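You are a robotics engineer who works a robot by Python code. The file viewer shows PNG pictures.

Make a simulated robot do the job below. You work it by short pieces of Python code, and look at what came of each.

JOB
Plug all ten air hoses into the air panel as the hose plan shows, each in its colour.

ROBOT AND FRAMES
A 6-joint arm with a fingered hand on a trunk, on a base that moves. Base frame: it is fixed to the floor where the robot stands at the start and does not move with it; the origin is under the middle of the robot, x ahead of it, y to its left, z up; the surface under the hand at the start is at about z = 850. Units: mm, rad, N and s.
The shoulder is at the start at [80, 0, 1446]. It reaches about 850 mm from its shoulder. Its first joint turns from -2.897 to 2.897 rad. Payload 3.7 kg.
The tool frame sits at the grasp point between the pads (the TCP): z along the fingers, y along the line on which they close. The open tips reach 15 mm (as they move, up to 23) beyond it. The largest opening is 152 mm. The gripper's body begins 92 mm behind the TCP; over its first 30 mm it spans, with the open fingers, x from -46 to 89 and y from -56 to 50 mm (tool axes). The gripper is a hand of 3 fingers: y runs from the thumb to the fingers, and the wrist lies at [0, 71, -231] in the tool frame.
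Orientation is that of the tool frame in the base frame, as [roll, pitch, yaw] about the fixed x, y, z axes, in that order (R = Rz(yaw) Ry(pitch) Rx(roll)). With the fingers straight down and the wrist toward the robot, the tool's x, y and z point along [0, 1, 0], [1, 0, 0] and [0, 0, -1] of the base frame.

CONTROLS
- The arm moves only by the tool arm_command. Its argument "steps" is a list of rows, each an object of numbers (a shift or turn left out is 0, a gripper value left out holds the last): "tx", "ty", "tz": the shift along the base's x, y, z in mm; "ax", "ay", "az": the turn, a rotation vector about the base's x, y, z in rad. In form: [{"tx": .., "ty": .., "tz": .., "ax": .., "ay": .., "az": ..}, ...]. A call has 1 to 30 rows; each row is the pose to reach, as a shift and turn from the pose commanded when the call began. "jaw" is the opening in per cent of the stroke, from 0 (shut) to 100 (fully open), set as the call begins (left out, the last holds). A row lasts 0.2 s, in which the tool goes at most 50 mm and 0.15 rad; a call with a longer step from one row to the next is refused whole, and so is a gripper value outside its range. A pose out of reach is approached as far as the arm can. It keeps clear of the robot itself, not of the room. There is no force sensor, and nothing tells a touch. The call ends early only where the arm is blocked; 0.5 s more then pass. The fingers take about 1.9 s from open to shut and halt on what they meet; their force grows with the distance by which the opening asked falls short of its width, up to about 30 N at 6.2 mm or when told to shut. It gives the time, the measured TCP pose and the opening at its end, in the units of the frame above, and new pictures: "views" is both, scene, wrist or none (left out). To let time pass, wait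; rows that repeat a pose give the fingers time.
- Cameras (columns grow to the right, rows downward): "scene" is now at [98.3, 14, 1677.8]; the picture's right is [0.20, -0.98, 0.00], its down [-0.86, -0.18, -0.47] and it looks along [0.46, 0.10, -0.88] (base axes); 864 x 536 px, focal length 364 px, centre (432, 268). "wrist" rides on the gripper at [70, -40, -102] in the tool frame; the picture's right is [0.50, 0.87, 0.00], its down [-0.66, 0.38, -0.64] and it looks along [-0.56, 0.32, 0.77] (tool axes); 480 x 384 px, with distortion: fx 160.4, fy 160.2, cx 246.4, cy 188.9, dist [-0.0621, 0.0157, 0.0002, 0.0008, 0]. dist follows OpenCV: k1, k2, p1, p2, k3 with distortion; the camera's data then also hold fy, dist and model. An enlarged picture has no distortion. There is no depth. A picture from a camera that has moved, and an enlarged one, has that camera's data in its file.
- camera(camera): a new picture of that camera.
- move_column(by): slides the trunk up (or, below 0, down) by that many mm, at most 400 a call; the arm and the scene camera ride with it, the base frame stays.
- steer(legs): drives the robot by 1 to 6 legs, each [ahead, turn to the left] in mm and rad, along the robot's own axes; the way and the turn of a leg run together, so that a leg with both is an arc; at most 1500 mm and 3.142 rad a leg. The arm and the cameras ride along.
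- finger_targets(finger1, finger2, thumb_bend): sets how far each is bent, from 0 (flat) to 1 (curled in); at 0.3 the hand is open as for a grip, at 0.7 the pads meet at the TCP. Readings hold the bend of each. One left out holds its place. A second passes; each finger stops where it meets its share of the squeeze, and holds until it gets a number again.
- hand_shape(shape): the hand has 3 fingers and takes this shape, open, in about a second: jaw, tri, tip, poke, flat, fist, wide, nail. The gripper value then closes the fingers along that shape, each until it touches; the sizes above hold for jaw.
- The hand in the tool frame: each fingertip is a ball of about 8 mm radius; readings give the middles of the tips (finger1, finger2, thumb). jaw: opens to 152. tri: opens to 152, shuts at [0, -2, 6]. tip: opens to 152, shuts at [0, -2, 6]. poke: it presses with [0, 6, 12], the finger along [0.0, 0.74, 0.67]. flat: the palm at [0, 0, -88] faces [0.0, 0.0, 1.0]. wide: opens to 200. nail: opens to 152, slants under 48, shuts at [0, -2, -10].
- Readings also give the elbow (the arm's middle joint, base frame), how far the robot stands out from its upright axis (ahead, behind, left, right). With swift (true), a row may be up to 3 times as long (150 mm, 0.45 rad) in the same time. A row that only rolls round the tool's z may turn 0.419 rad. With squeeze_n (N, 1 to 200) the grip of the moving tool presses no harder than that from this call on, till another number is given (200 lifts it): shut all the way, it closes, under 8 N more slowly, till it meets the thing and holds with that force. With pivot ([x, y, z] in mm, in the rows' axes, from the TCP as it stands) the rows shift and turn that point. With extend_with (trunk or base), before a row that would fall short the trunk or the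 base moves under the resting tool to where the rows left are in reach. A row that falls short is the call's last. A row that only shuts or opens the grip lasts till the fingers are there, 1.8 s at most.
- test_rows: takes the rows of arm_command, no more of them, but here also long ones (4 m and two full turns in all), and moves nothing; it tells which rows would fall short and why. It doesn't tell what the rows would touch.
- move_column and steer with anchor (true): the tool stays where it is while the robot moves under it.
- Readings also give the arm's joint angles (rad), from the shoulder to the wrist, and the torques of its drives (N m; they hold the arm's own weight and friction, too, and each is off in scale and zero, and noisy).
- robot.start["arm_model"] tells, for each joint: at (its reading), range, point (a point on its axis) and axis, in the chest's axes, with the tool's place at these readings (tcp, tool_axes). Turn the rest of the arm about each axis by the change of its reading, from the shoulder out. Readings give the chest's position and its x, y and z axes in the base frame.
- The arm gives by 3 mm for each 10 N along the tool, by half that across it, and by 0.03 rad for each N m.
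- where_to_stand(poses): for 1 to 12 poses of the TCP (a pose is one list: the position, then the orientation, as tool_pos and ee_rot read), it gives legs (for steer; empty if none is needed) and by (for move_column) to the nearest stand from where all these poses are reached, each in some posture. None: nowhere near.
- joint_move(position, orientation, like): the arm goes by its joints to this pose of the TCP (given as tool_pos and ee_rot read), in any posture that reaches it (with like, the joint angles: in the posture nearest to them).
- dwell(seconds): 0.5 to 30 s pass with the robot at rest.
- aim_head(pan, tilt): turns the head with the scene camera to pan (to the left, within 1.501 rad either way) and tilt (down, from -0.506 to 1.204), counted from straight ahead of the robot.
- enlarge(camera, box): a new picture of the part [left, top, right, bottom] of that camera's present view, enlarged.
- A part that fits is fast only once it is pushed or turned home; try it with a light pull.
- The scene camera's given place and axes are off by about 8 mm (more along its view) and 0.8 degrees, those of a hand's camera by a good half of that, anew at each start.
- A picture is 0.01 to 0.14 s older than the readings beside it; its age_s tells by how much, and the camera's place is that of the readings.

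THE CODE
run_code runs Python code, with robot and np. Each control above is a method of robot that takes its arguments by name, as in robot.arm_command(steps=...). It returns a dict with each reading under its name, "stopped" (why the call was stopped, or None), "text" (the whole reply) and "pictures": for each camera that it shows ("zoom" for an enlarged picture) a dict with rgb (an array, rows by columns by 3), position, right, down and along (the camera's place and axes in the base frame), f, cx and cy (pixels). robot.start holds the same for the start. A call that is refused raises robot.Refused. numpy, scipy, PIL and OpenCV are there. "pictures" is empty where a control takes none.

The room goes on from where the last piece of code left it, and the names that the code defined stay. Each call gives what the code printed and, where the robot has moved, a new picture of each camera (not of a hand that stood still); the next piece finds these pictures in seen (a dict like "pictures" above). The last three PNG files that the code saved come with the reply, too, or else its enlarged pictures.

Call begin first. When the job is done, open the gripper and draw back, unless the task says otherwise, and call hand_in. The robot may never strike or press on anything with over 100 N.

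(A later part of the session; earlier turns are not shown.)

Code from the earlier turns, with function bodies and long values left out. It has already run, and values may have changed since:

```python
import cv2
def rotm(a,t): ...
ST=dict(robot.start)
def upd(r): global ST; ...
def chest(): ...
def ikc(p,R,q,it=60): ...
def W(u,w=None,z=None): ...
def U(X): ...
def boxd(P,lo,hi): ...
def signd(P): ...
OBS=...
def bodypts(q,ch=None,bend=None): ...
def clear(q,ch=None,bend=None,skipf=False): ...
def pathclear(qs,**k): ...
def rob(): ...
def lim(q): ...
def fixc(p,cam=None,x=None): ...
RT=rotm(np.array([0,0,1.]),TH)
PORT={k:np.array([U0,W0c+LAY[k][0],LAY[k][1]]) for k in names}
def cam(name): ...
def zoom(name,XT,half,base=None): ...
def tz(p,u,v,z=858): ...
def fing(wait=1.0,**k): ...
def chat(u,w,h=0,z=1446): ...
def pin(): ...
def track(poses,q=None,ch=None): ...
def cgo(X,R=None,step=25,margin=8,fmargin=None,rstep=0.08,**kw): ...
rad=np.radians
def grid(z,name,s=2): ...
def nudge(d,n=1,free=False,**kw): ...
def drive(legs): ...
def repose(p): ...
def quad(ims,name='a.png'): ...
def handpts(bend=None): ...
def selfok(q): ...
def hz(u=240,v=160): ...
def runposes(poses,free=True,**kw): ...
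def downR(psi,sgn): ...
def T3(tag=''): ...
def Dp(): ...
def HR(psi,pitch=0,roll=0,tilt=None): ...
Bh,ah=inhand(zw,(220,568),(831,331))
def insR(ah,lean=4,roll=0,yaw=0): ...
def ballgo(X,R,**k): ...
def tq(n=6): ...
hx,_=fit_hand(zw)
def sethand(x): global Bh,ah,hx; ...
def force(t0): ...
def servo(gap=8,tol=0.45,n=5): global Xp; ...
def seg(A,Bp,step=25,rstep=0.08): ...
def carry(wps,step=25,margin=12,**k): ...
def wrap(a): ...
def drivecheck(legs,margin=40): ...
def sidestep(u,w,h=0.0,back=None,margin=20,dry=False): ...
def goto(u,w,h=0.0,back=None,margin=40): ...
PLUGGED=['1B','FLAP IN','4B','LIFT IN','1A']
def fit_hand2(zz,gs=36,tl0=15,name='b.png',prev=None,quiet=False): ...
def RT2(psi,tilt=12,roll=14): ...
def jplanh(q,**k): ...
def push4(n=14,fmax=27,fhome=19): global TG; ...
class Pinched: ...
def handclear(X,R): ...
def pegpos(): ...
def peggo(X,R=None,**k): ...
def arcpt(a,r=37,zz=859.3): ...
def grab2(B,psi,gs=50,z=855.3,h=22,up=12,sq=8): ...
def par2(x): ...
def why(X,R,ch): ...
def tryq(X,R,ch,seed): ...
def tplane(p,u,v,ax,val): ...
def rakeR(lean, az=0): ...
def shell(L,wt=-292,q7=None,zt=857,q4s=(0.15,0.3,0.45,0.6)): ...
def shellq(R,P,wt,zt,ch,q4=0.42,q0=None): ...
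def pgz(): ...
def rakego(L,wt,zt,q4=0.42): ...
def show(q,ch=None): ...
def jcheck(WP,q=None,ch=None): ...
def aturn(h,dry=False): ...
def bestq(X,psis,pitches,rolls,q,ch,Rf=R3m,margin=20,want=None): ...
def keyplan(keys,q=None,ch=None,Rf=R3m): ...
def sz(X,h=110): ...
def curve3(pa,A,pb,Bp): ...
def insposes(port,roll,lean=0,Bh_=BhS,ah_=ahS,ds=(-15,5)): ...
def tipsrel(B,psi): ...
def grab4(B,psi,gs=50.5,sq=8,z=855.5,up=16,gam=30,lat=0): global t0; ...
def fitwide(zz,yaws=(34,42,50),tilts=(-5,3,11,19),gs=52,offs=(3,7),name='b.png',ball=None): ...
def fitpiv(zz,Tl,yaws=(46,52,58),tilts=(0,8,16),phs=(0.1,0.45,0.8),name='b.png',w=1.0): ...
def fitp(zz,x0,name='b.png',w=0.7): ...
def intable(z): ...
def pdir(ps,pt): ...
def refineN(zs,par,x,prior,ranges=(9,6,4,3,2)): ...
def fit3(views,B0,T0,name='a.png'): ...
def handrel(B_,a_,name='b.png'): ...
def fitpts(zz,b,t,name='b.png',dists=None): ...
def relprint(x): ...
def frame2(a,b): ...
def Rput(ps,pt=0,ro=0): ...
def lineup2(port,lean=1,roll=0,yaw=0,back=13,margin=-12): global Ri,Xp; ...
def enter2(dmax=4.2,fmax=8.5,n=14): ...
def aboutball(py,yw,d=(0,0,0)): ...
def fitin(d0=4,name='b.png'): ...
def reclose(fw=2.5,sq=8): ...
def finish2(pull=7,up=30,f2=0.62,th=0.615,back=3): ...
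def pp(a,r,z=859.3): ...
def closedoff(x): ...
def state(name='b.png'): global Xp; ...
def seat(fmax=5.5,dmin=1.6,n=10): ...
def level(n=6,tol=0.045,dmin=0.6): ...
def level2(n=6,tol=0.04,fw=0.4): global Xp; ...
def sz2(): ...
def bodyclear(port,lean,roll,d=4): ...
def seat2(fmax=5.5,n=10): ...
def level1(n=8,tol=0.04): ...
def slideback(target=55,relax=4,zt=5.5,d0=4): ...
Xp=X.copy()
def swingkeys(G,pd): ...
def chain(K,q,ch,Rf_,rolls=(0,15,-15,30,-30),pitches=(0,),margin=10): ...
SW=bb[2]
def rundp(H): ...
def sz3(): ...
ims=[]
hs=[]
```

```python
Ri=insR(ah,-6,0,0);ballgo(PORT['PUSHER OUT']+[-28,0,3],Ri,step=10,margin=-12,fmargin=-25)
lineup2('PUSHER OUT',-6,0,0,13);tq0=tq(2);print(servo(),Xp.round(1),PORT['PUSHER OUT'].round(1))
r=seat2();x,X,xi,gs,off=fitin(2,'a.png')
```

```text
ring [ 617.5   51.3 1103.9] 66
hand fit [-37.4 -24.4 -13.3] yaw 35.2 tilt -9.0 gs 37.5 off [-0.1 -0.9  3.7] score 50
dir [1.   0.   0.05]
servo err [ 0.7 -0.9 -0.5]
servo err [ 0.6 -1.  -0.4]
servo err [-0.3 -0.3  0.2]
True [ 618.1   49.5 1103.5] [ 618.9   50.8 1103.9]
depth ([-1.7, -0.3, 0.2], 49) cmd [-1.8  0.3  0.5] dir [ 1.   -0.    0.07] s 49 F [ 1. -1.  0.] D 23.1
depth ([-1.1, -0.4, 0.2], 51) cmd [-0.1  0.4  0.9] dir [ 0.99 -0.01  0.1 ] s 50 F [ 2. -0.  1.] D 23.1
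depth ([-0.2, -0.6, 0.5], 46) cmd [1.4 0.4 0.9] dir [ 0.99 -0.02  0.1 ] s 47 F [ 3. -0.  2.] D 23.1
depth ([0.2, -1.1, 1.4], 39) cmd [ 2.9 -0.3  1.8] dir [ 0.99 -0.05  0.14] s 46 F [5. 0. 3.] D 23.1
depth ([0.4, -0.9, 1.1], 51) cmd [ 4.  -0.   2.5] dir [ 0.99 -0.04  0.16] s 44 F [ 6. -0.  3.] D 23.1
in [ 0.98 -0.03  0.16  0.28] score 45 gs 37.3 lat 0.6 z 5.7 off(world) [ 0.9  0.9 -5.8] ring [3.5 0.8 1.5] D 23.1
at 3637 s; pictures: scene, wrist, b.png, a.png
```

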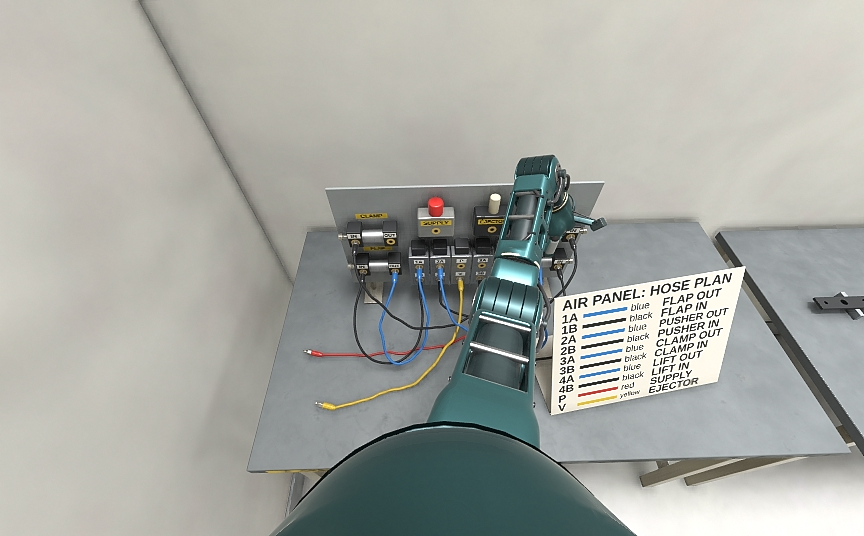

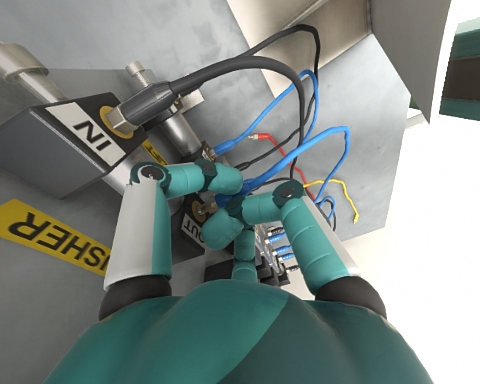

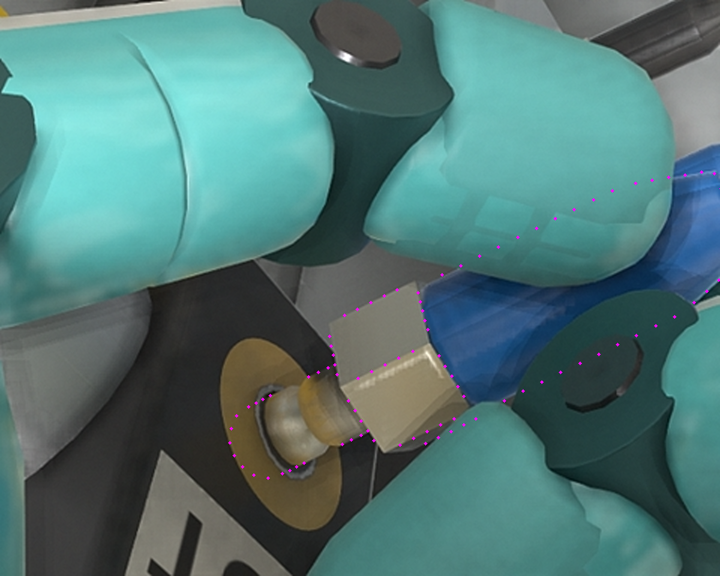

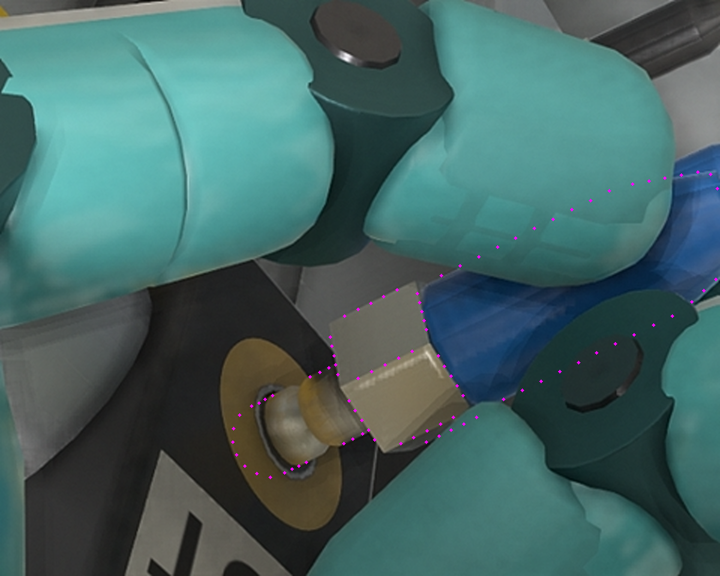

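```python
x,X,xi=level1()
if xi[0]>2.8:
    nudge([1.5,0,0]);x,X,xi,gs,off=fitin(4,'a.png');sethand(x);print(force(tq0).round(0))
```

```text
in [ 1.08 -0.04  0.18  0.28] score 46 gs 37.5 lat 1.2 z 6.5 off(world) [ 1.2  1.5 -6.6] ring [3.7 0.9 1.4] D 23.1
in [ 1.2  -0.02  0.12  0.28] score 45 gs 37.3 lat 0.4 z 5.5 off(world) [ 0.7  0.7 -5.6] ring [3.3 0.3 2. ] D 23.1
[6. 0. 3.]
in [ 3.04 -0.    0.05  0.24] score 36 gs 38.2 lat 2.1 z 7.3 off(world) [ 0.4  2.2 -7.4] ring [2.1 1.5 0. ] D 24.0
[ 4. -0.  2.]
in [3.59 0.01 0.03 0.26] score 40 gs 38.0 lat 1.5 z 6.4 off(world) [ 0.2  1.5 -6.4] ring [1.6 1.2 1.7] D 24.0
[ 2. -1.  4.]
in [ 3.55 -0.    0.02  0.25] score 33 gs 38.7 lat 2.8 z 7.8 off(world) [ 0.2  2.8 -7.9] ring [3.9 2.1 0.2] D 24.0
[ 6. -1.  1.]
at 3639 s; pictures: scene, wrist, b.png, a.png
```

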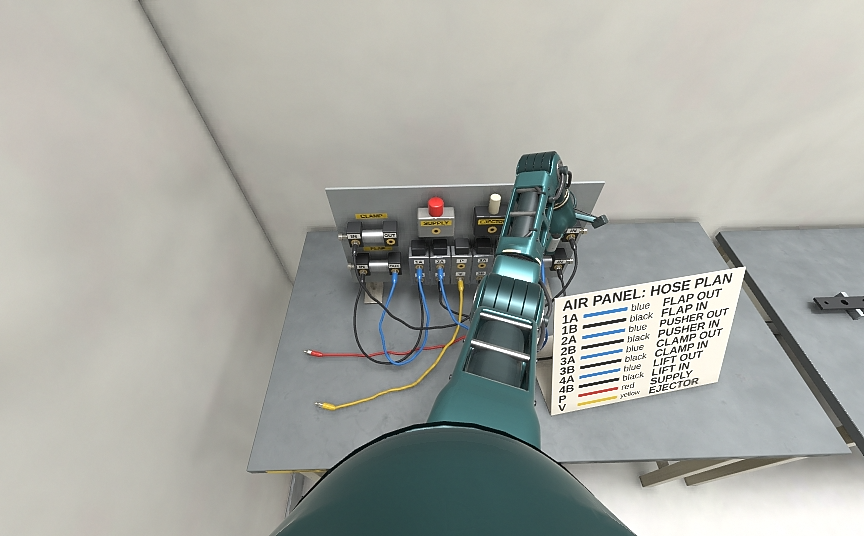

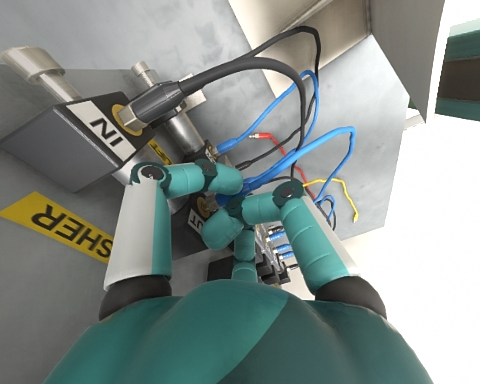

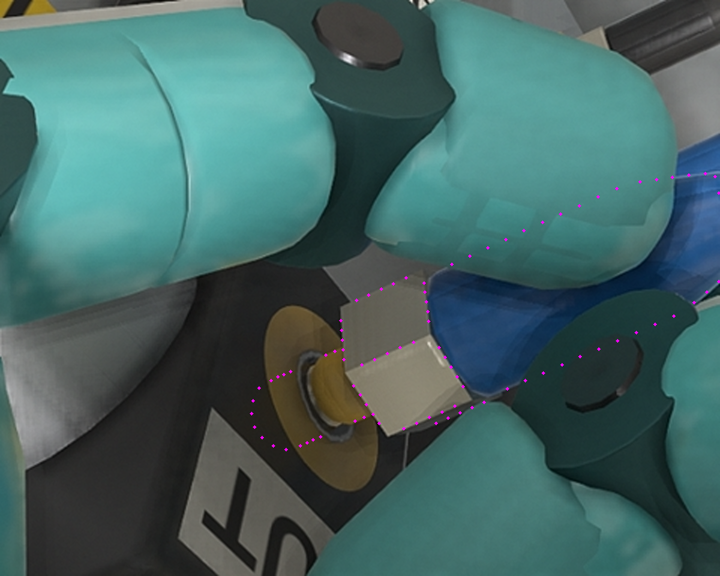

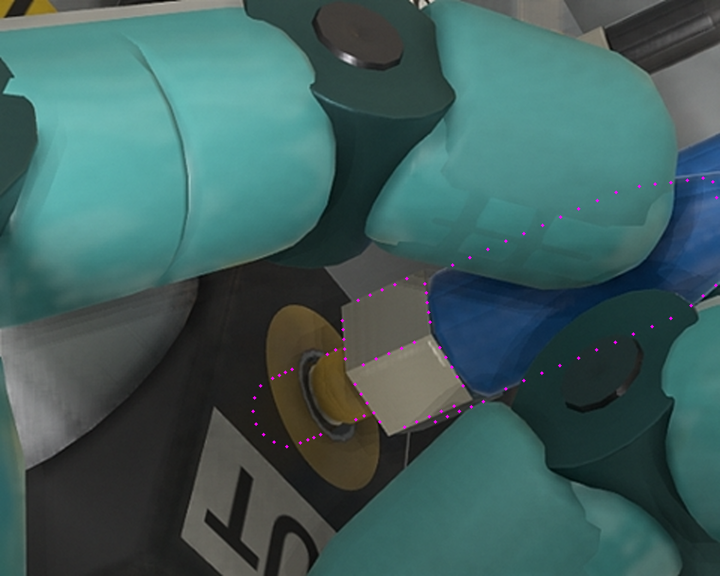

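```python
def deeper(fmax=10.5,n=4):
    g0=None
    for i in range(n):
        nudge([1.8,0,0]);x,X,xi,gs,off=fitin(4.5,'c.png');sethand(x);F=force(tq0);print(F.round(0))
        if F[0]>fmax or gs<35.5 or xi[0]>5.8: break
    return xi
xi=deeper()
print(slideback(relax=6,d0=xi[0],zt=5))
```

```text
in [ 4.08 -0.    0.02  0.25] score 35 gs 38.2 lat 2.7 z 7.7 off(world) [ 0.2  2.7 -7.7] ring [4.6 2.  0.1] D 24.0
[ 6. -1.  2.]
in [ 4.98 -0.02  0.04  0.24] score 36 gs 37.8 lat 3.1 z 8.4 off(world) [ 0.4  3.2 -8.5] ring [5.3 1.6 0. ] D 24.0
[ 8. -1.  2.]
in [4.78 0.01 0.01 0.25] score 39 gs 36.3 lat 1.8 z 6.4 off(world) [ 0.   1.9 -6.4] ring [5.5 1.6 0.9] D 24.0
[ 9. -1.  1.]
in [ 4.58  0.03 -0.03  1.29] score 34 gs 32.9 lat 0.9 z 5.2 off(world) [-0.2  0.8 -5.2] ring [4.4 1.5 0.6] D 25.0
[ 9. -0.  2.]
in [ 4.65  0.03 -0.01  1.29] score 38 gs 33.5 lat -0.1 z 4.9 off(world) [-0.  -0.  -4.9] ring [-1.1  1.   1.4] D 24.3
in [4.83 0.01 0.02 1.29] score 42 gs 36.4 lat 1.5 z 5.7 off(world) [ 0.1  1.1 -5.8] ring [-0.7  1.1  1.1] D 26.2
in [ 4.93 -0.01  0.02  1.3 ] score 43 gs 38.2 lat 2.6 z 7.0 off(world) [ 0.2  2.1 -7.1] ring [-1.8  1.5 -0.5] D 26.2
in [4.53 0.   0.03 2.34] score 47 gs 42.8 lat 1.6 z 6.2 off(world) [ 0.2  1.1 -6.3] ring [-0.2  1.2 -0.1] D 24.2
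in [ 4.63 -0.01  0.03  2.34] score 46 gs 43.3 lat 1.2 z 7.0 off(world) [ 0.2  1.1 -7.1] ring [-2.8  0.8 -0.4] D 24.5
in [ 4.48 -0.    0.05  2.34] score 47 gs 46.8 lat 1.0 z 6.7 off(world) [ 0.3  0.7 -6.8] ring [-2.   0.6  0.1] D 22.9
in [ 4.48 -0.    0.05  2.34] score 49 gs 48.6 lat 0.9 z 6.5 off(world) [ 0.3  0.8 -6.6] ring [-2.7  0.6 -0.1] D 21.9
in [ 4.48 -0.01  0.05  2.34] score 51 gs 52.3 lat 0.6 z 6.8 off(world) [ 0.4  0.9 -6.8] ring [-2.7 -0.1 -0.1] D 20.5
in [ 4.57 -0.01  0.06  2.35] score 51 gs 55.6 lat 0.9 z 5.3 off(world) [ 0.3  1.2 -5.4] ring [-2.4  0.1  1. ] D 20.5
[-0. -1.  0.] [[-18.8, -10.9, -46.6], [-11.0, 6.9, -12.3], [-0.2, -10.5, -11.6]]
True
at 3649 s; pictures: scene, wrist, c.png, a.png, b.png
```

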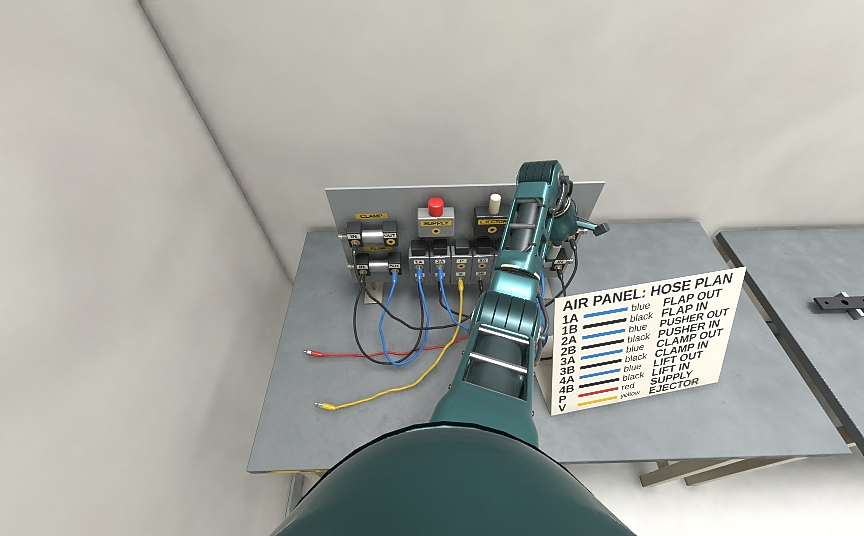

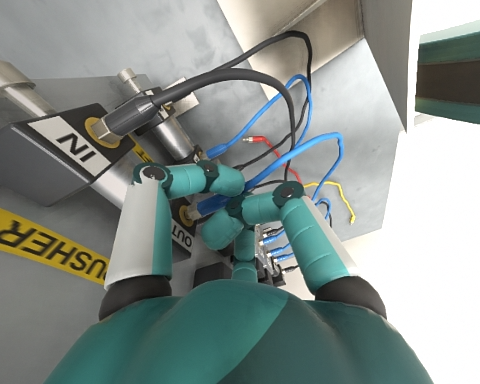

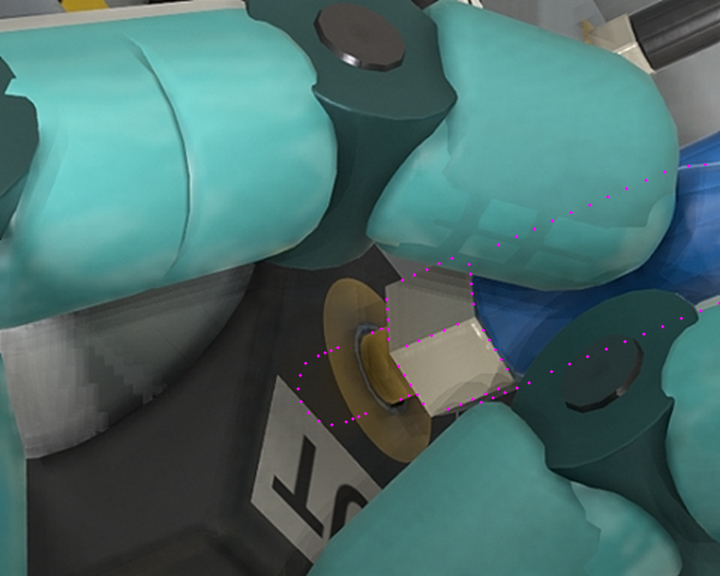

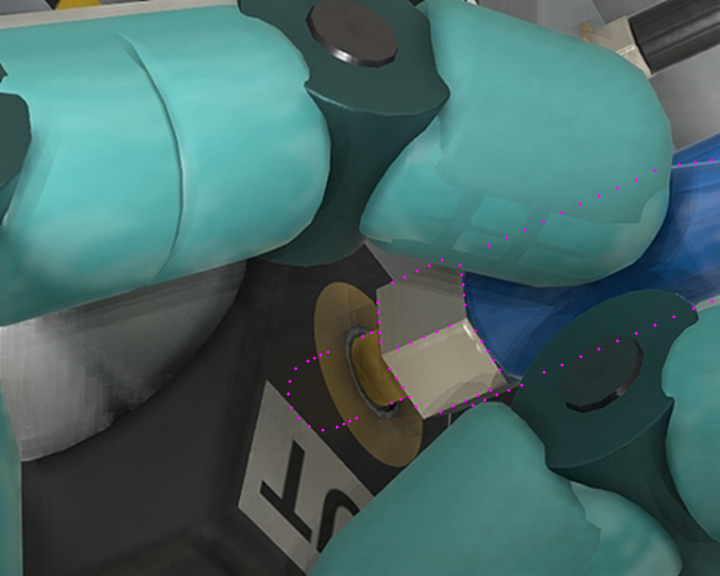

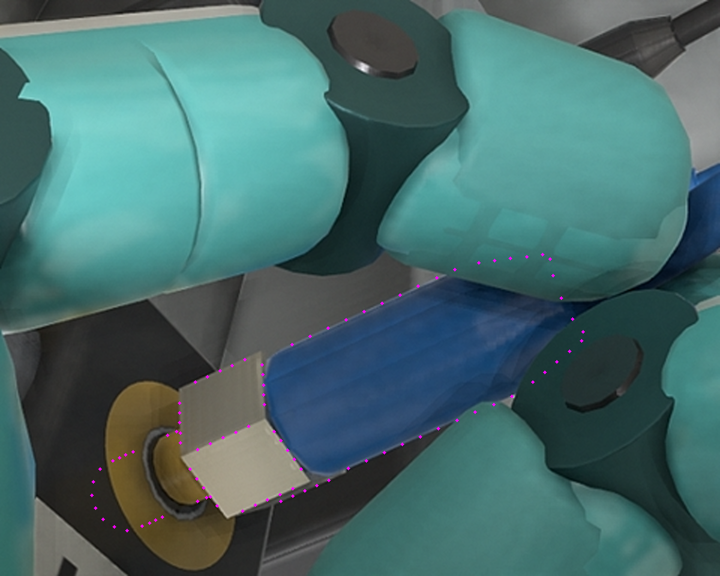

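```python
reclose(fw=2,sq=10)
x,X,xi=level2(n=7,tol=0.045)
```

```text
18.5 3650.6 0.0 [0.84, 0.72, 0.63] [[-8.3, -5.2, -18.9], [-10.8, 5.5, -7.8], [-0.4, -9.7, -6.5]]
18.3 3653.2 30.7 [1.0, 0.72, 0.65] [[-19.2, -10.8, -46.5], [-11.7, 6.4, -5.8], [0.4, -7.3, -4.9]]
in [ 2.02 -0.    0.21  2.19] score 49 gs 53.4 lat 0.8 z 6.7 off(world) [ 1.4  0.9 -6.9] ring [-1.4  1.2  0.7] D 18.3
in [ 1.92 -0.01  0.2   2.19] score 46 gs 54.1 lat 1.4 z 8.7 off(world) [ 1.8  2.  -8.9] ring [-0.6  1.3  0.5] D 17.2
[ 1. -0.  2.]
in [ 1.64 -0.01  0.16  3.22] score 45 gs 54.0 lat 0.6 z 8.1 off(world) [ 1.3  1.1 -8.2] ring [-0.1  0.2  0.7] D 17.2
[2. 0. 1.]
in [ 1.74 -0.01  0.15  2.21] score 44 gs 54.3 lat 1.0 z 8.6 off(world) [ 1.3  1.6 -8.8] ring [0.5 0.  1.3] D 17.2
[ 2. -0.  2.]
in [ 1.76 -0.01  0.1   2.18] score 48 gs 54.7 lat 1.4 z 9.3 off(world) [ 1.   2.1 -9.5] ring [ 1.3  0.3 -0.1] D 17.2
[ 3. -0. -0.]
in [1.67 0.02 0.03 3.21] score 48 gs 54.7 lat 0.5 z 8.0 off(world) [ 0.2  1.1 -8. ] ring [ 1.3  0.5 -0.9] D 17.2
[ 4. -0.  2.]
at 3657 s; pictures: scene, wrist, b.png
```

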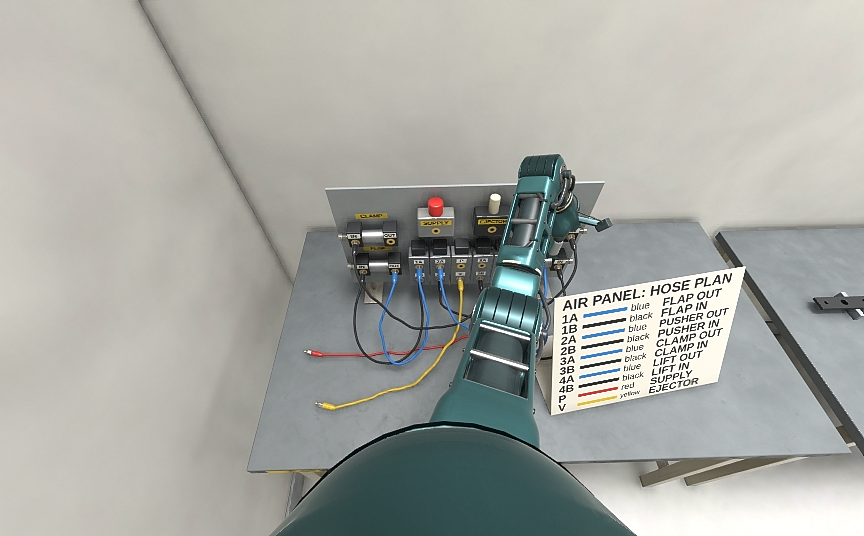

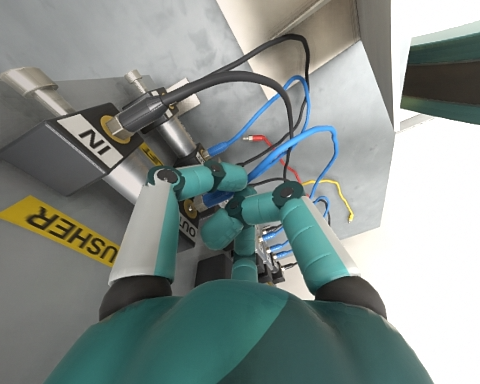

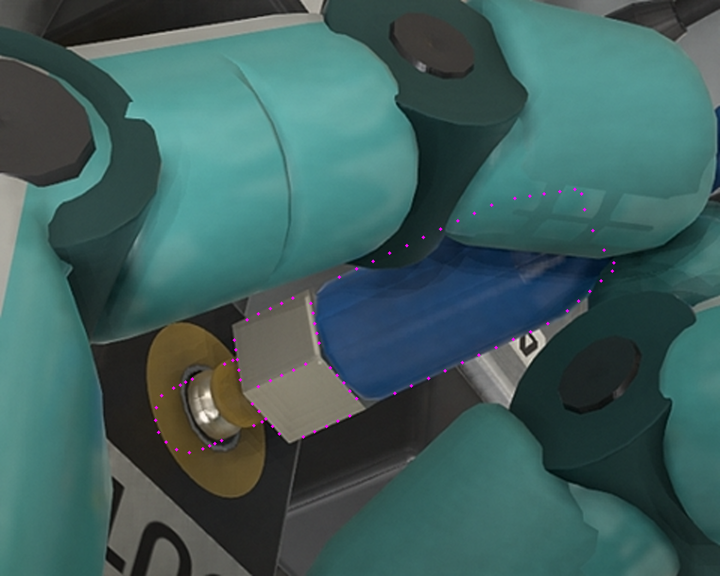

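```python
nudge([0.5,0,1]);ok=push4(n=13,fmax=25,fhome=17)
```

```text
6:[4.0, 0.5, 0.2]/40 F5 D17.2
8:[4.4, 0.8, 0.4]/31 F7 D17.2
10:[5.7, 1.3, 1.0]/35 F9 D17.2
12:[6.6, 0.9, 0.5]/31 F11 D17.2
14:[7.4, -0.2, 1.1]/31 F14 D17.2
16:[8.2, -0.6, 0.5]/31 F17 D17.2
18:None/None F13 D17.2
20:None/None F14 D17.2
22:None/None F17 D17.2
24:None/None F20 D17.2
26:None/None F23 D17.2
28:None/None F26 D17.2
NOT home [0.9 1. ]
at 3665 s; pictures: scene, wrist, a.png
```

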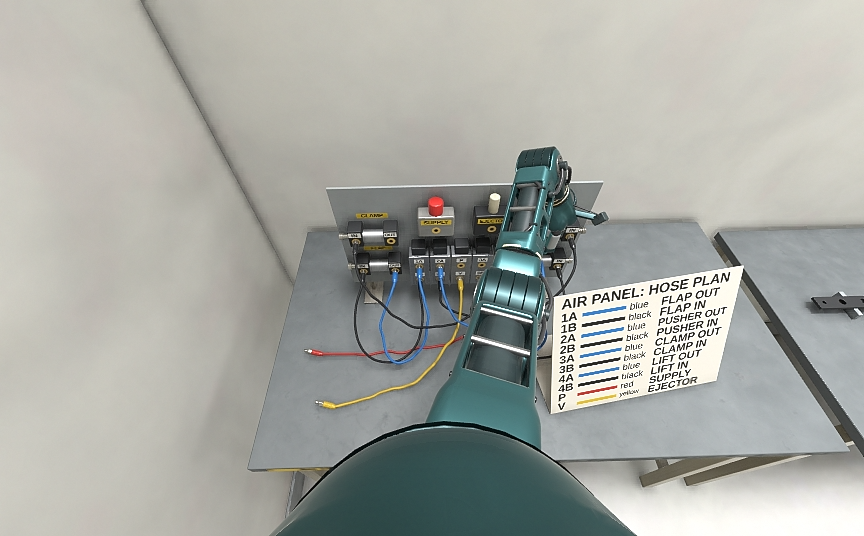

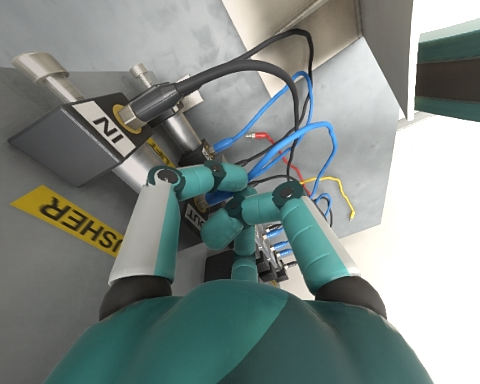

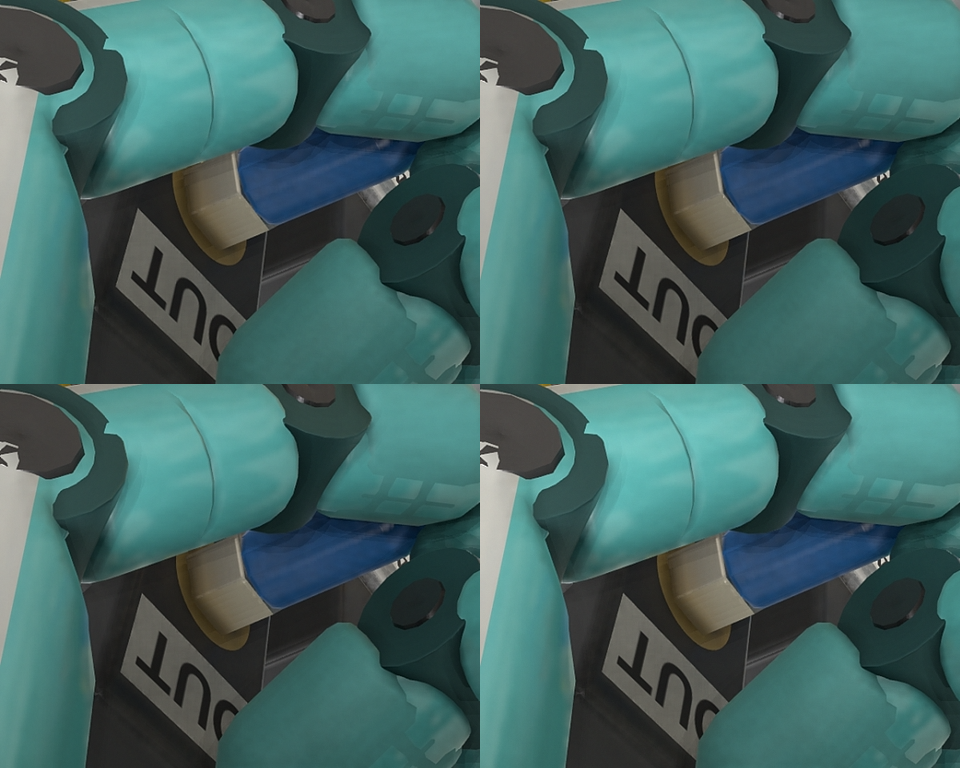

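```python
nudge([-8,0,0],2);finish2(pull=5);PLUGGED.append('PUSHER OUT')
print(np.round(ST['joint angles'],2))
cgo(pin()[0]+[-25,25,55],HR(0,12,0),margin=-12,fmargin=-25)
z=zoom('scene',[560,150,1020],110);grid(z,'b.png',1)
```

```text
neutral None [ 4. -0.  2.]
pull 5.0 None [-4. -0.  2.] 17.4
36.0 [ 0. -0. -0.]
[ 0.34  0.92  0.    1.07 -0.41 -1.49 -2.64]
at 3677 s; pictures: scene, wrist, a.png, b.png
```

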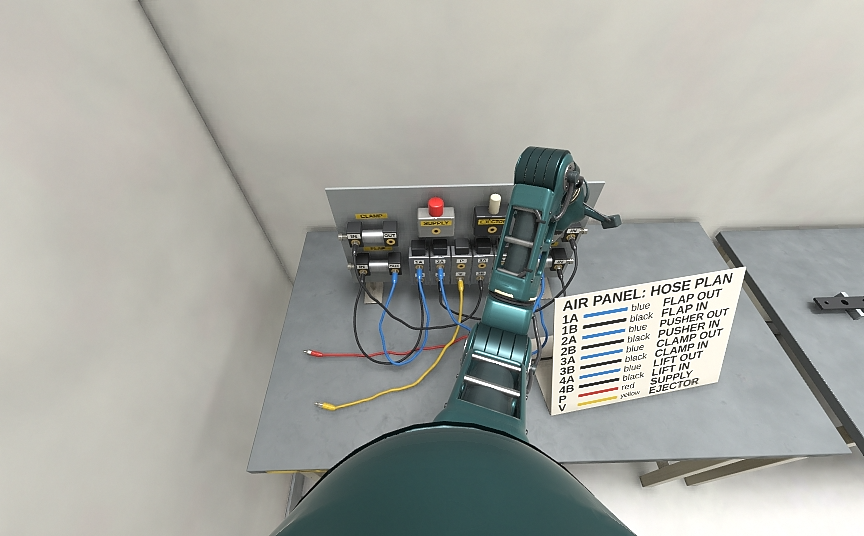

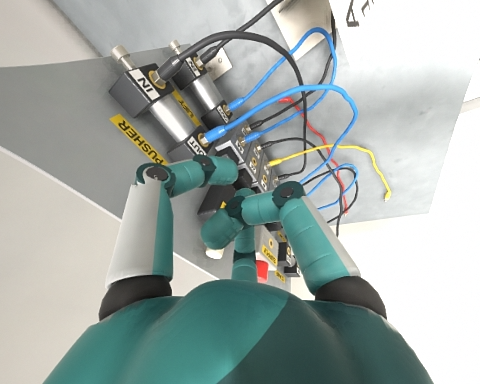

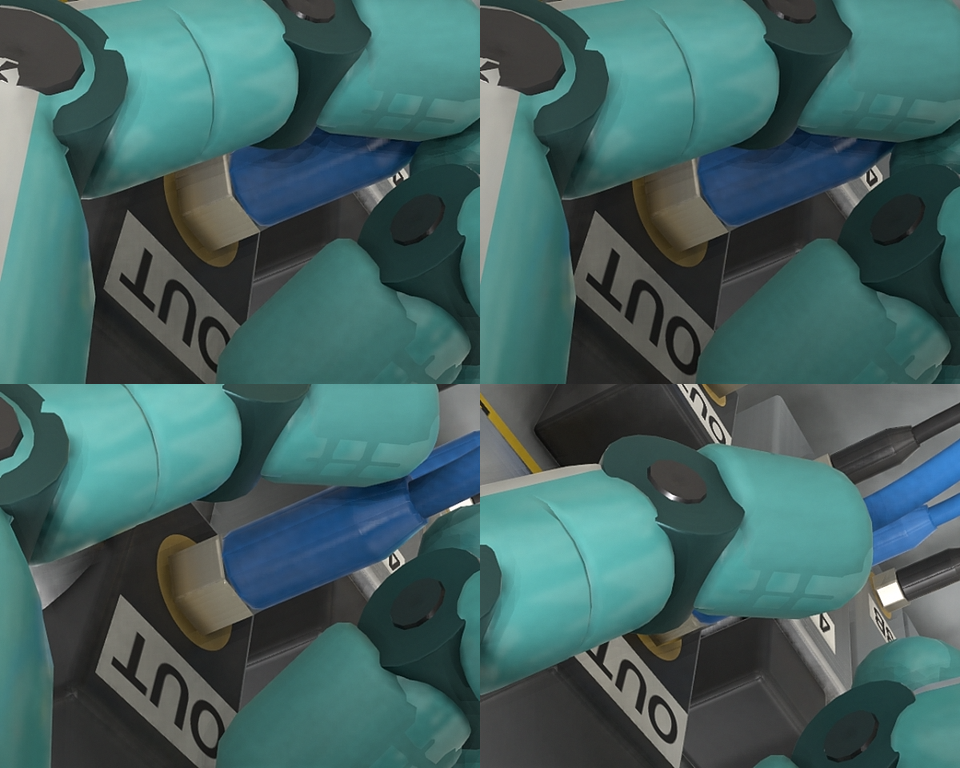

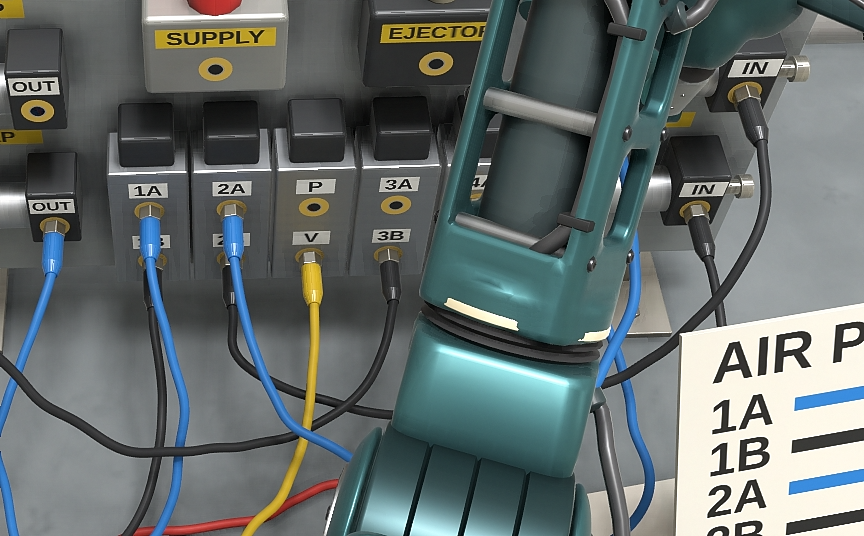

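```python
def A3R(psx,tilt,lean=0):
    R=downR(rad(psx),1);return rotm(R[:,1],rad(lean))@rotm(R[:,0],rad(tilt))@R
print(A3R(0,20).round(2),A3R(0,0,10).round(2))
```

```text
[[ 1.    0.    0.  ]
 [ 0.   -0.94  0.34]
 [ 0.   -0.34 -0.94]] [[ 0.98  0.    0.17]
 [ 0.   -1.    0.  ]
 [ 0.17  0.   -0.98]]
at 3677 s; pictures: none, as the robot has not moved
```

```python
P3=np.array([0,8,-9.8]);out=[]
for zc in (1360,1380,1400,1420,1450):
  ch=chat(210,-218,0,zc)
  for psx in (0,-10,-20):
    for tilt in (12,20,28,36):
      for lean in (0,6,12):
        R=A3R(psx,tilt,lean)
        q,X,e=shellq(R,P3,-5,857,ch,0.35,np.array([0,0.9,0,0.35,0.5,-1.0,1.9]))
        if e<0.1 and lim(q)>0.05:
            A=bodypts(q,ch);cs=(signd(A[:,:3])-A[:,3]).min();idx=np.r_[0:10,37:len(A)]
            cp=min((boxd(A[idx,:3],*OBS[n])-A[idx,3]).min() for n in OBS if n.startswith(('plate','parts','gus')))
            out.append((zc,psx,tilt,lean,round(X[0]),round(cs),round(cp),q.round(2)))
good=[o for o in out if o[4]>=822 and o[5]>8 and o[6]>8];print(len(out),len(good));print(*good[:30],sep='\n')
if not good: print(*sorted(out,key=lambda o:-min(o[4]-828,o[5]-10,o[6]-10))[:15],sep='\n')
```

```text
180 10
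(1360, -10, 20, 6, 842, 22, 14, array([-0.16,  0.87,  0.  ,  0.35,  1.16, -1.06,  1.31]))
(1360, -10, 20, 12, 858, 20, 12, array([-0.17,  0.86,  0.  ,  0.35,  1.18, -1.  ,  1.21]))
(1360, -10, 28, 6, 834, 10, 12, array([-0.12,  0.83,  0.  ,  0.35,  1.32, -1.13,  1.19]))
(1360, -10, 28, 12, 849, 9, 14, array([-0.12,  0.82,  0.  ,  0.35,  1.34, -1.09,  1.08]))
(1360, -20, 20, 0, 845, 22, 13, array([-0.17,  0.87,  0.  ,  0.35,  1.17, -0.96,  1.49]))
(1360, -20, 28, 0, 844, 11, 18, array([-0.13,  0.83,  0.  ,  0.35,  1.35, -1.01,  1.34]))
(1360, -20, 28, 6, 859, 10, 21, array([-0.14,  0.83,  0.  ,  0.35,  1.37, -0.96,  1.23]))
(1360, -20, 28, 12, 872, 9, 18, array([-0.15,  0.82,  0.  ,  0.35,  1.39, -0.91,  1.12]))
(1380, -20, 28, 6, 844, 12, 10, array([-0.14,  0.79,  0.  ,  0.35,  1.4 , -0.95,  1.18]))
(1380, -20, 28, 12, 858, 11, 11, array([-0.16,  0.78,  0.  ,  0.35,  1.43, -0.9 ,  1.07]))
at 3677 s; pictures: none, as the robot has not moved
```

```python
def ev3(X,psx,tilt,lean,ch,q0=np.array([-0.15,0.85,0,0.45,1.2,-1.0,1.4])):
    R=A3R(psx,tilt,lean);c,C=ch;q,e=ikc(C.T@(W(np.array(X,float)-R@P3)-c),C.T@RT@R,q0,60)
    if e>0.5: return None
    A=bodypts(q,ch);cs=(signd(A[:,:3])-A[:,3]).min();idx=np.r_[0:10,37:len(A)]
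    cp=min((boxd(A[idx,:3],*OBS[n])-A[idx,3]).min() for n in OBS if n.startswith(('plate','parts','gus')))
    return q,cs,cp
out=[]
for zc in (1320,1340,1360,1380):
  ch=chat(210,-218,0,zc)
  for psx in (-5,-12,-20):
    for tilt in (16,22,28):
      for lean in (-4,0,4):
        r=ev3([828,-10,857],psx,tilt,lean,ch)
        if r and r[0][3]>0.22: out.append((round(min(r[1],r[2])),zc,psx,tilt,lean,round(r[1]),round(r[2]),r[0].round(2)))
print(*sorted(out,key=lambda o:-o[0])[:12],sep='\n')
```

```text
(15, 1340, -12, 16, -4, 22, 15, array([-0.16,  0.93,  0.  ,  0.34,  1.05, -1.14,  1.57]))
(13, 1340, -5, 16, 0, 36, 13, array([-0.16,  0.97,  0.  ,  0.24,  1.06, -1.17,  1.39]))
(13, 1340, -12, 22, -4, 13, 18, array([-0.13,  0.9 ,  0.  ,  0.35,  1.17, -1.16,  1.48]))
(13, 1360, -12, 22, 0, 19, 13, array([-0.14,  0.86,  0.  ,  0.35,  1.19, -1.11,  1.39]))
(9, 1360, -5, 16, 4, 25, 9, array([-0.17,  0.88,  0.  ,  0.36,  1.06, -1.14,  1.37]))
(9, 1360, -12, 16, 0, 19, 9, array([-0.17,  0.86,  0.  ,  0.41,  1.05, -1.09,  1.52]))
(8, 1360, -20, 16, -4, 8, 10, array([-0.17,  0.82,  0.  ,  0.49,  1.03, -1.04,  1.7 ]))
(7, 1380, -12, 22, 4, 41, 7, array([-0.15,  0.87,  0.  ,  0.24,  1.25, -1.03,  1.21]))
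(3, 1380, -12, 16, 4, 24, 3, array([-0.18,  0.82,  0.  ,  0.41,  1.08, -1.02,  1.42]))
(3, 1380, -20, 16, 0, 12, 3, array([-0.19,  0.79,  0.  ,  0.48,  1.05, -0.96,  1.6 ]))
(1, 1380, -20, 22, 0, 1, 5, array([-0.15,  0.75,  0.  ,  0.5 ,  1.19, -0.99,  1.49]))
(1, 1380, -20, 28, 0, 1, 9, array([-0.12,  0.75,  0.  ,  0.43,  1.35, -1.01,  1.34]))
at 3677 s; pictures: none, as the robot has not moved
```

```python
HB=[([400,-60,850],[619,490,1130])]
cgo(pin()[0]+[-40,30,40],HR(0,25,0),margin=5)
jplanh(np.array([0.2,0.6,0,2.1,-0.3,-1.7,-2.0]));drivecheck([[-160,0]]);drive([[-160,0]])
QH=np.array([0.05,0.95,0,1.75,0.6,-1.6,1.3]);show(QH);jplanh(QH)
goto(-200,-220,0,back=False);print(np.round(ST['joint angles'],2),chest()[0].round())
upd(robot.aim_head(pan=0,tilt=0.9))
```

```text
[ 0.05  0.95  0.    1.75  0.6  -1.6   1.3 ] [ 531.  307. 1435.] psi 129 elev -68 tz [ 0.95 -0.13 -0.29] (188.3, 'parts2', 27) True
rob [-205.17 -214.35   -0.07]
[ 0.05  0.95  0.    1.75  0.6  -1.6   1.3 ] [-159. -252. 1470.]
at 3704 s; pictures: scene, wrist
```

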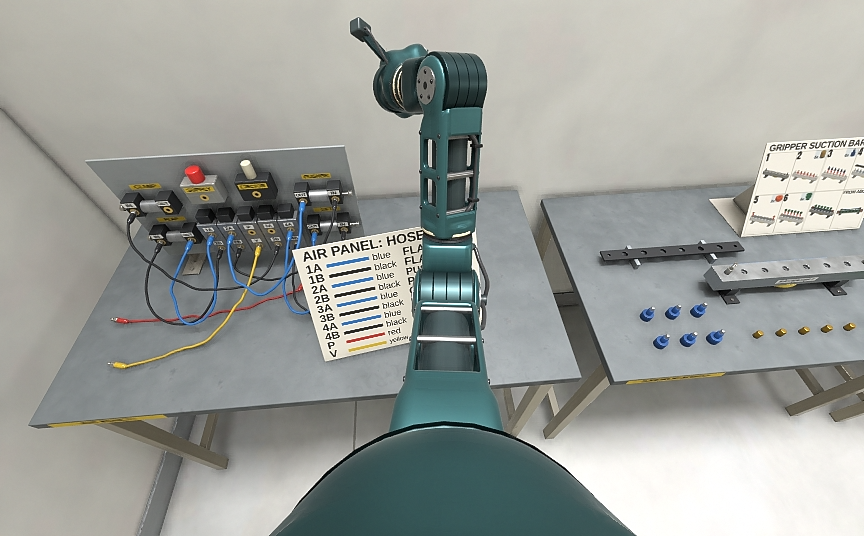

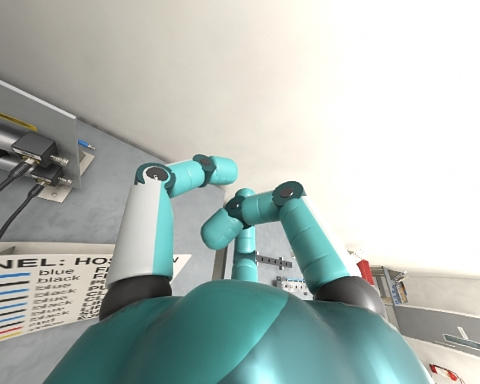

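```python
def aimat(u,w):
    r=rob();a=np.arctan2(w-r[1],u-r[0]);return wrap(a-r[2]),np.hypot(u-r[0],w-r[1])
for it in range(2):
    a,L=aimat(214,-217)
    if abs(a)>0.012: drive([[0,a]])
print(rob().round(3))
a,L=aimat(214,-217);drivecheck([[L-130,0]],margin=35);drive([[L-130,0]]);print(rob().round(3))
a,L=aimat(214,-217);print(a,L)
legs=([[0,a]] if abs(a)>0.025 else [])+[[L,0]];drivecheck(legs,margin=35);drive(legs);print(rob().round(3))
upd(robot.aim_head(pan=0.1,tilt=0.85))
```

```text
[-204.079 -217.11    -0.005]
[  75.23  -219.747   -0.003]
0.022394782527445756 138.79698240311654
STOP stopped in leg 1: the robot was blocked (the scanner: something stands in an arm's way); the commanded pose is now the measured one
[ 171.379 -218.229   -0.005]
at 3715 s; pictures: scene, wrist
```

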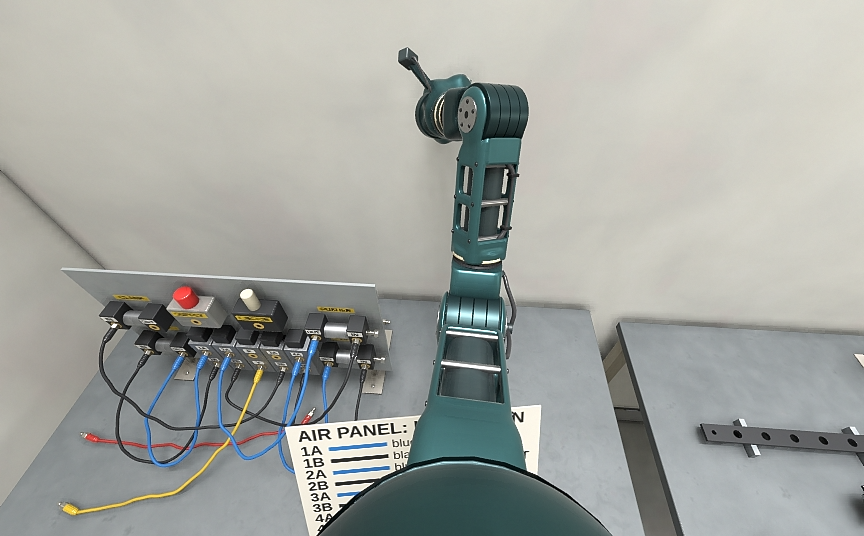

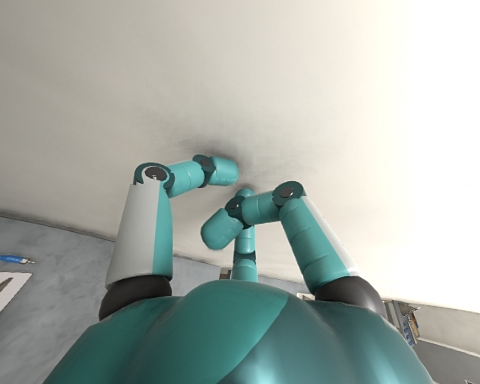

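```python
print(pin()[0].round())
for q in ([0.05,0.85,0,1.2,0.6,-1.9,1.3],[0.05,0.95,0,0.8,0.8,-1.7,1.3],[0.0,0.95,0,0.5,1.0,-1.4,1.4]): show(q)
HB=[([400,-60,850],[619,490,1130])]
jplanh(np.array([0.05,1.0,0,0.6,0.8,-1.75,1.3]),margin=45);print(pin()[0].round())
L=214-rob()[0];drivecheck([[L,0]],margin=35);drive([[L,0]]);print(rob().round(3),pin()[0].round())
```

```text
[ 899. -204. 1434.]
[ 0.05  0.85  0.    1.2   0.6  -1.9   1.3 ] [ 833. -203. 1140.] psi 170 elev -23 tz [ 0.38 -0.09 -0.92] (91.7, 'sign', 4) True
[ 0.05  0.95  0.    0.8   0.8  -1.7   1.3 ] [ 842. -156. 1103.] psi 163 elev -12 tz [ 0.25  0.12 -0.96] (108.2, 'wallB', 44) True
[ 0.    0.95  0.    0.5   1.   -1.4   1.4 ] [ 826.  -91. 1044.] psi 148 elev 2 tz [ 0.13  0.28 -0.95] (85.3, 'plate', 7) True
[ 810. -155. 1080.]
STOP stopped in leg 1: the robot was blocked (the scanner: something stands in an arm's way); the commanded pose is now the measured one
[ 204.141 -220.      -0.007] [ 845. -156. 1077.]
at 3723 s; pictures: scene, wrist
```

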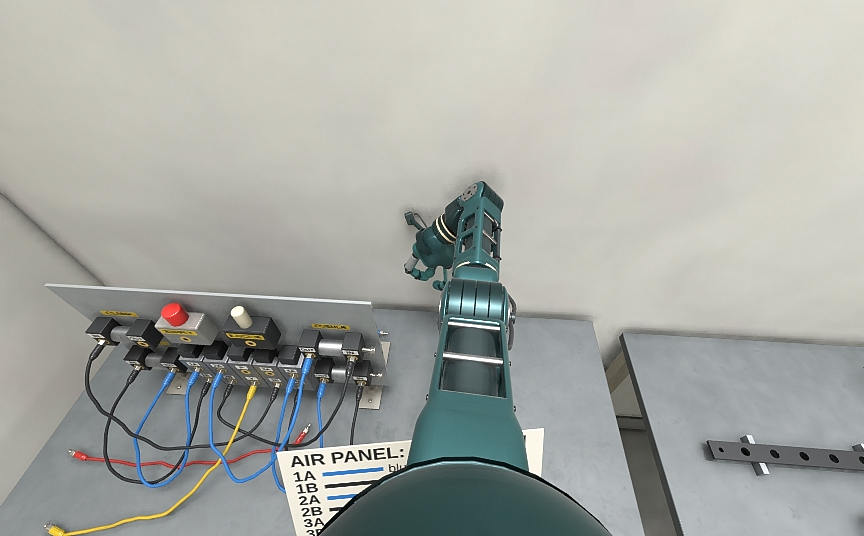

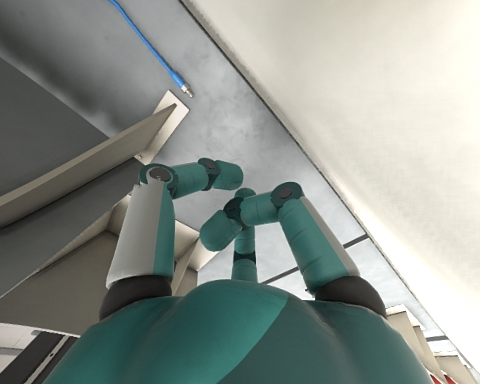

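```python
pw=repose(cam('wrist'));print('wrist cam',U(np.array(pw['position'])).round())
z=robot.enlarge(camera='wrist',box=[230,70,310,134])['pictures']['zoom'];z['cam']='wrist';ZT=z=repose(z);grid(z,'a.png',1.5)
z=robot.enlarge(camera='scene',box=[560,300,700,470])['pictures']['zoom'];z['cam']='scene';ZS=z=fixc(z);grid(z,'b.png',1);print(U(np.array(z['position'])).round())
```

```text
wrist cam [ 900. -114. 1183.]
[ 315. -211. 1725.]
at 3723 s; pictures: a.png, b.png
```

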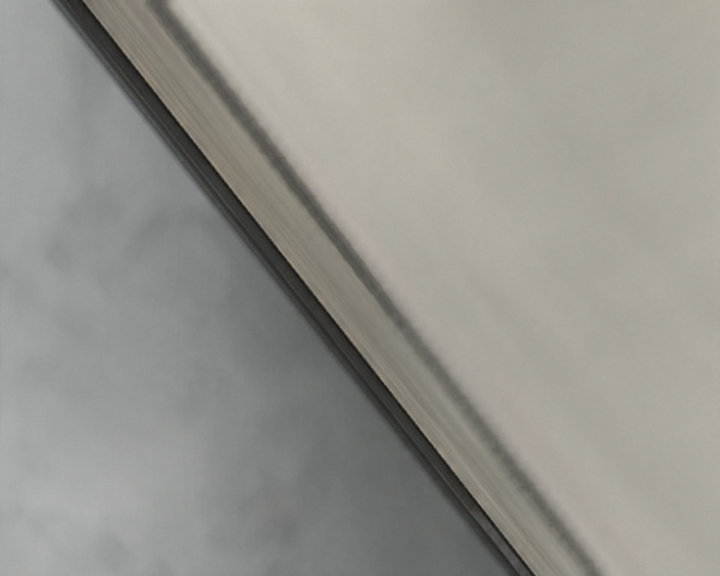

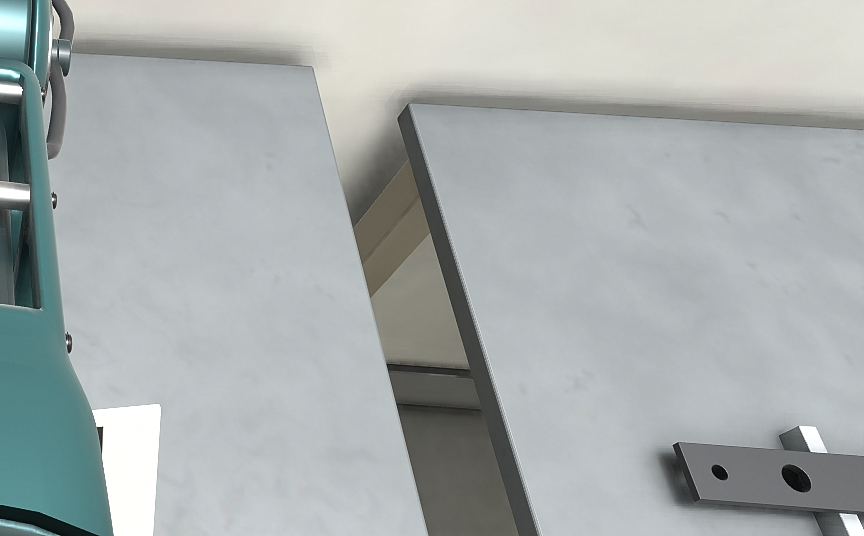

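```python
F=tz(ZS,440,407,0);print('skirting foot',F.round(),'top',tplane(ZS,430,374,0,F[0]).round(),'table back edge',tz(ZS,200,60,850).round())
for uv in ((300,303),(290,303),(345,303),(390,303)): print(uv,tz(ZT,uv[0]/1.5,uv[1]/1.5,850).round(),tz(ZT,uv[0]/1.5,uv[1]/1.5,0).round())
A=bodypts(np.array(ST['joint angles']));i=(A[:,0]+A[:,3]).argmax();print(i,(A[i,0]+A[i,3]).round())
A=bodypts(QH,chat(171,-218,0,1470));i=(A[:,0]+A[:,3]).argmax();print(i,(A[i,0]+A[i,3]).round())
```

```text
skirting foot [  905. -1041.     0.] top [ 905. -980.  124.] table back edge [ 902. -503.  850.]
(300, 303) [ 902. -138.  850.] [ 907. -199.    0.]
(290, 303) [ 901. -137.  850.] [ 902. -194.    0.]
(345, 303) [ 909. -145.  850.] [ 932. -223.   -0.]
(390, 303) [ 916. -152.  850.] [ 957. -247.    0.]
44 922.0
27 920.0
at 3723 s; pictures: none, as the robot has not moved
```

```python
nudge([-45,0,0],5);OBS['wallB']=([916,-3000,0],[2000,3000,3000]);print(clear(np.array(ST['joint angles'])))
drive([[12,0]]);print(rob().round(3))
fing(finger1=0.62,finger2=0.62,thumb_bend=0.62,wait=0.5);fing(thumb_bend=1.0,wait=1.5);T3(Dp());print(handpts()[27:].round())
```

```text
(37.4, 'wallB', 44)
[ 217.731 -219.784   -0.009]
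26.3 3729.7 0.5 [0.78, 0.62, 0.69] [[2.9, 2.0, -15.0], [-19.8, 12.4, 6.0], [-0.5, -4.3, -0.5]]
[[   0.   -3. -125.   47.]
 [   0.  -30. -108.   26.]
 [  25.   18. -108.   28.]
 [ -25.   18. -108.   28.]
 [   0.    8. -152.   42.]
 [   0.   28. -180.   36.]
 [   0.   50. -205.   38.]
 [  74.  -43. -110.   20.]
 [  55.  -32. -115.   14.]]
at 3730 s; pictures: scene, wrist
```

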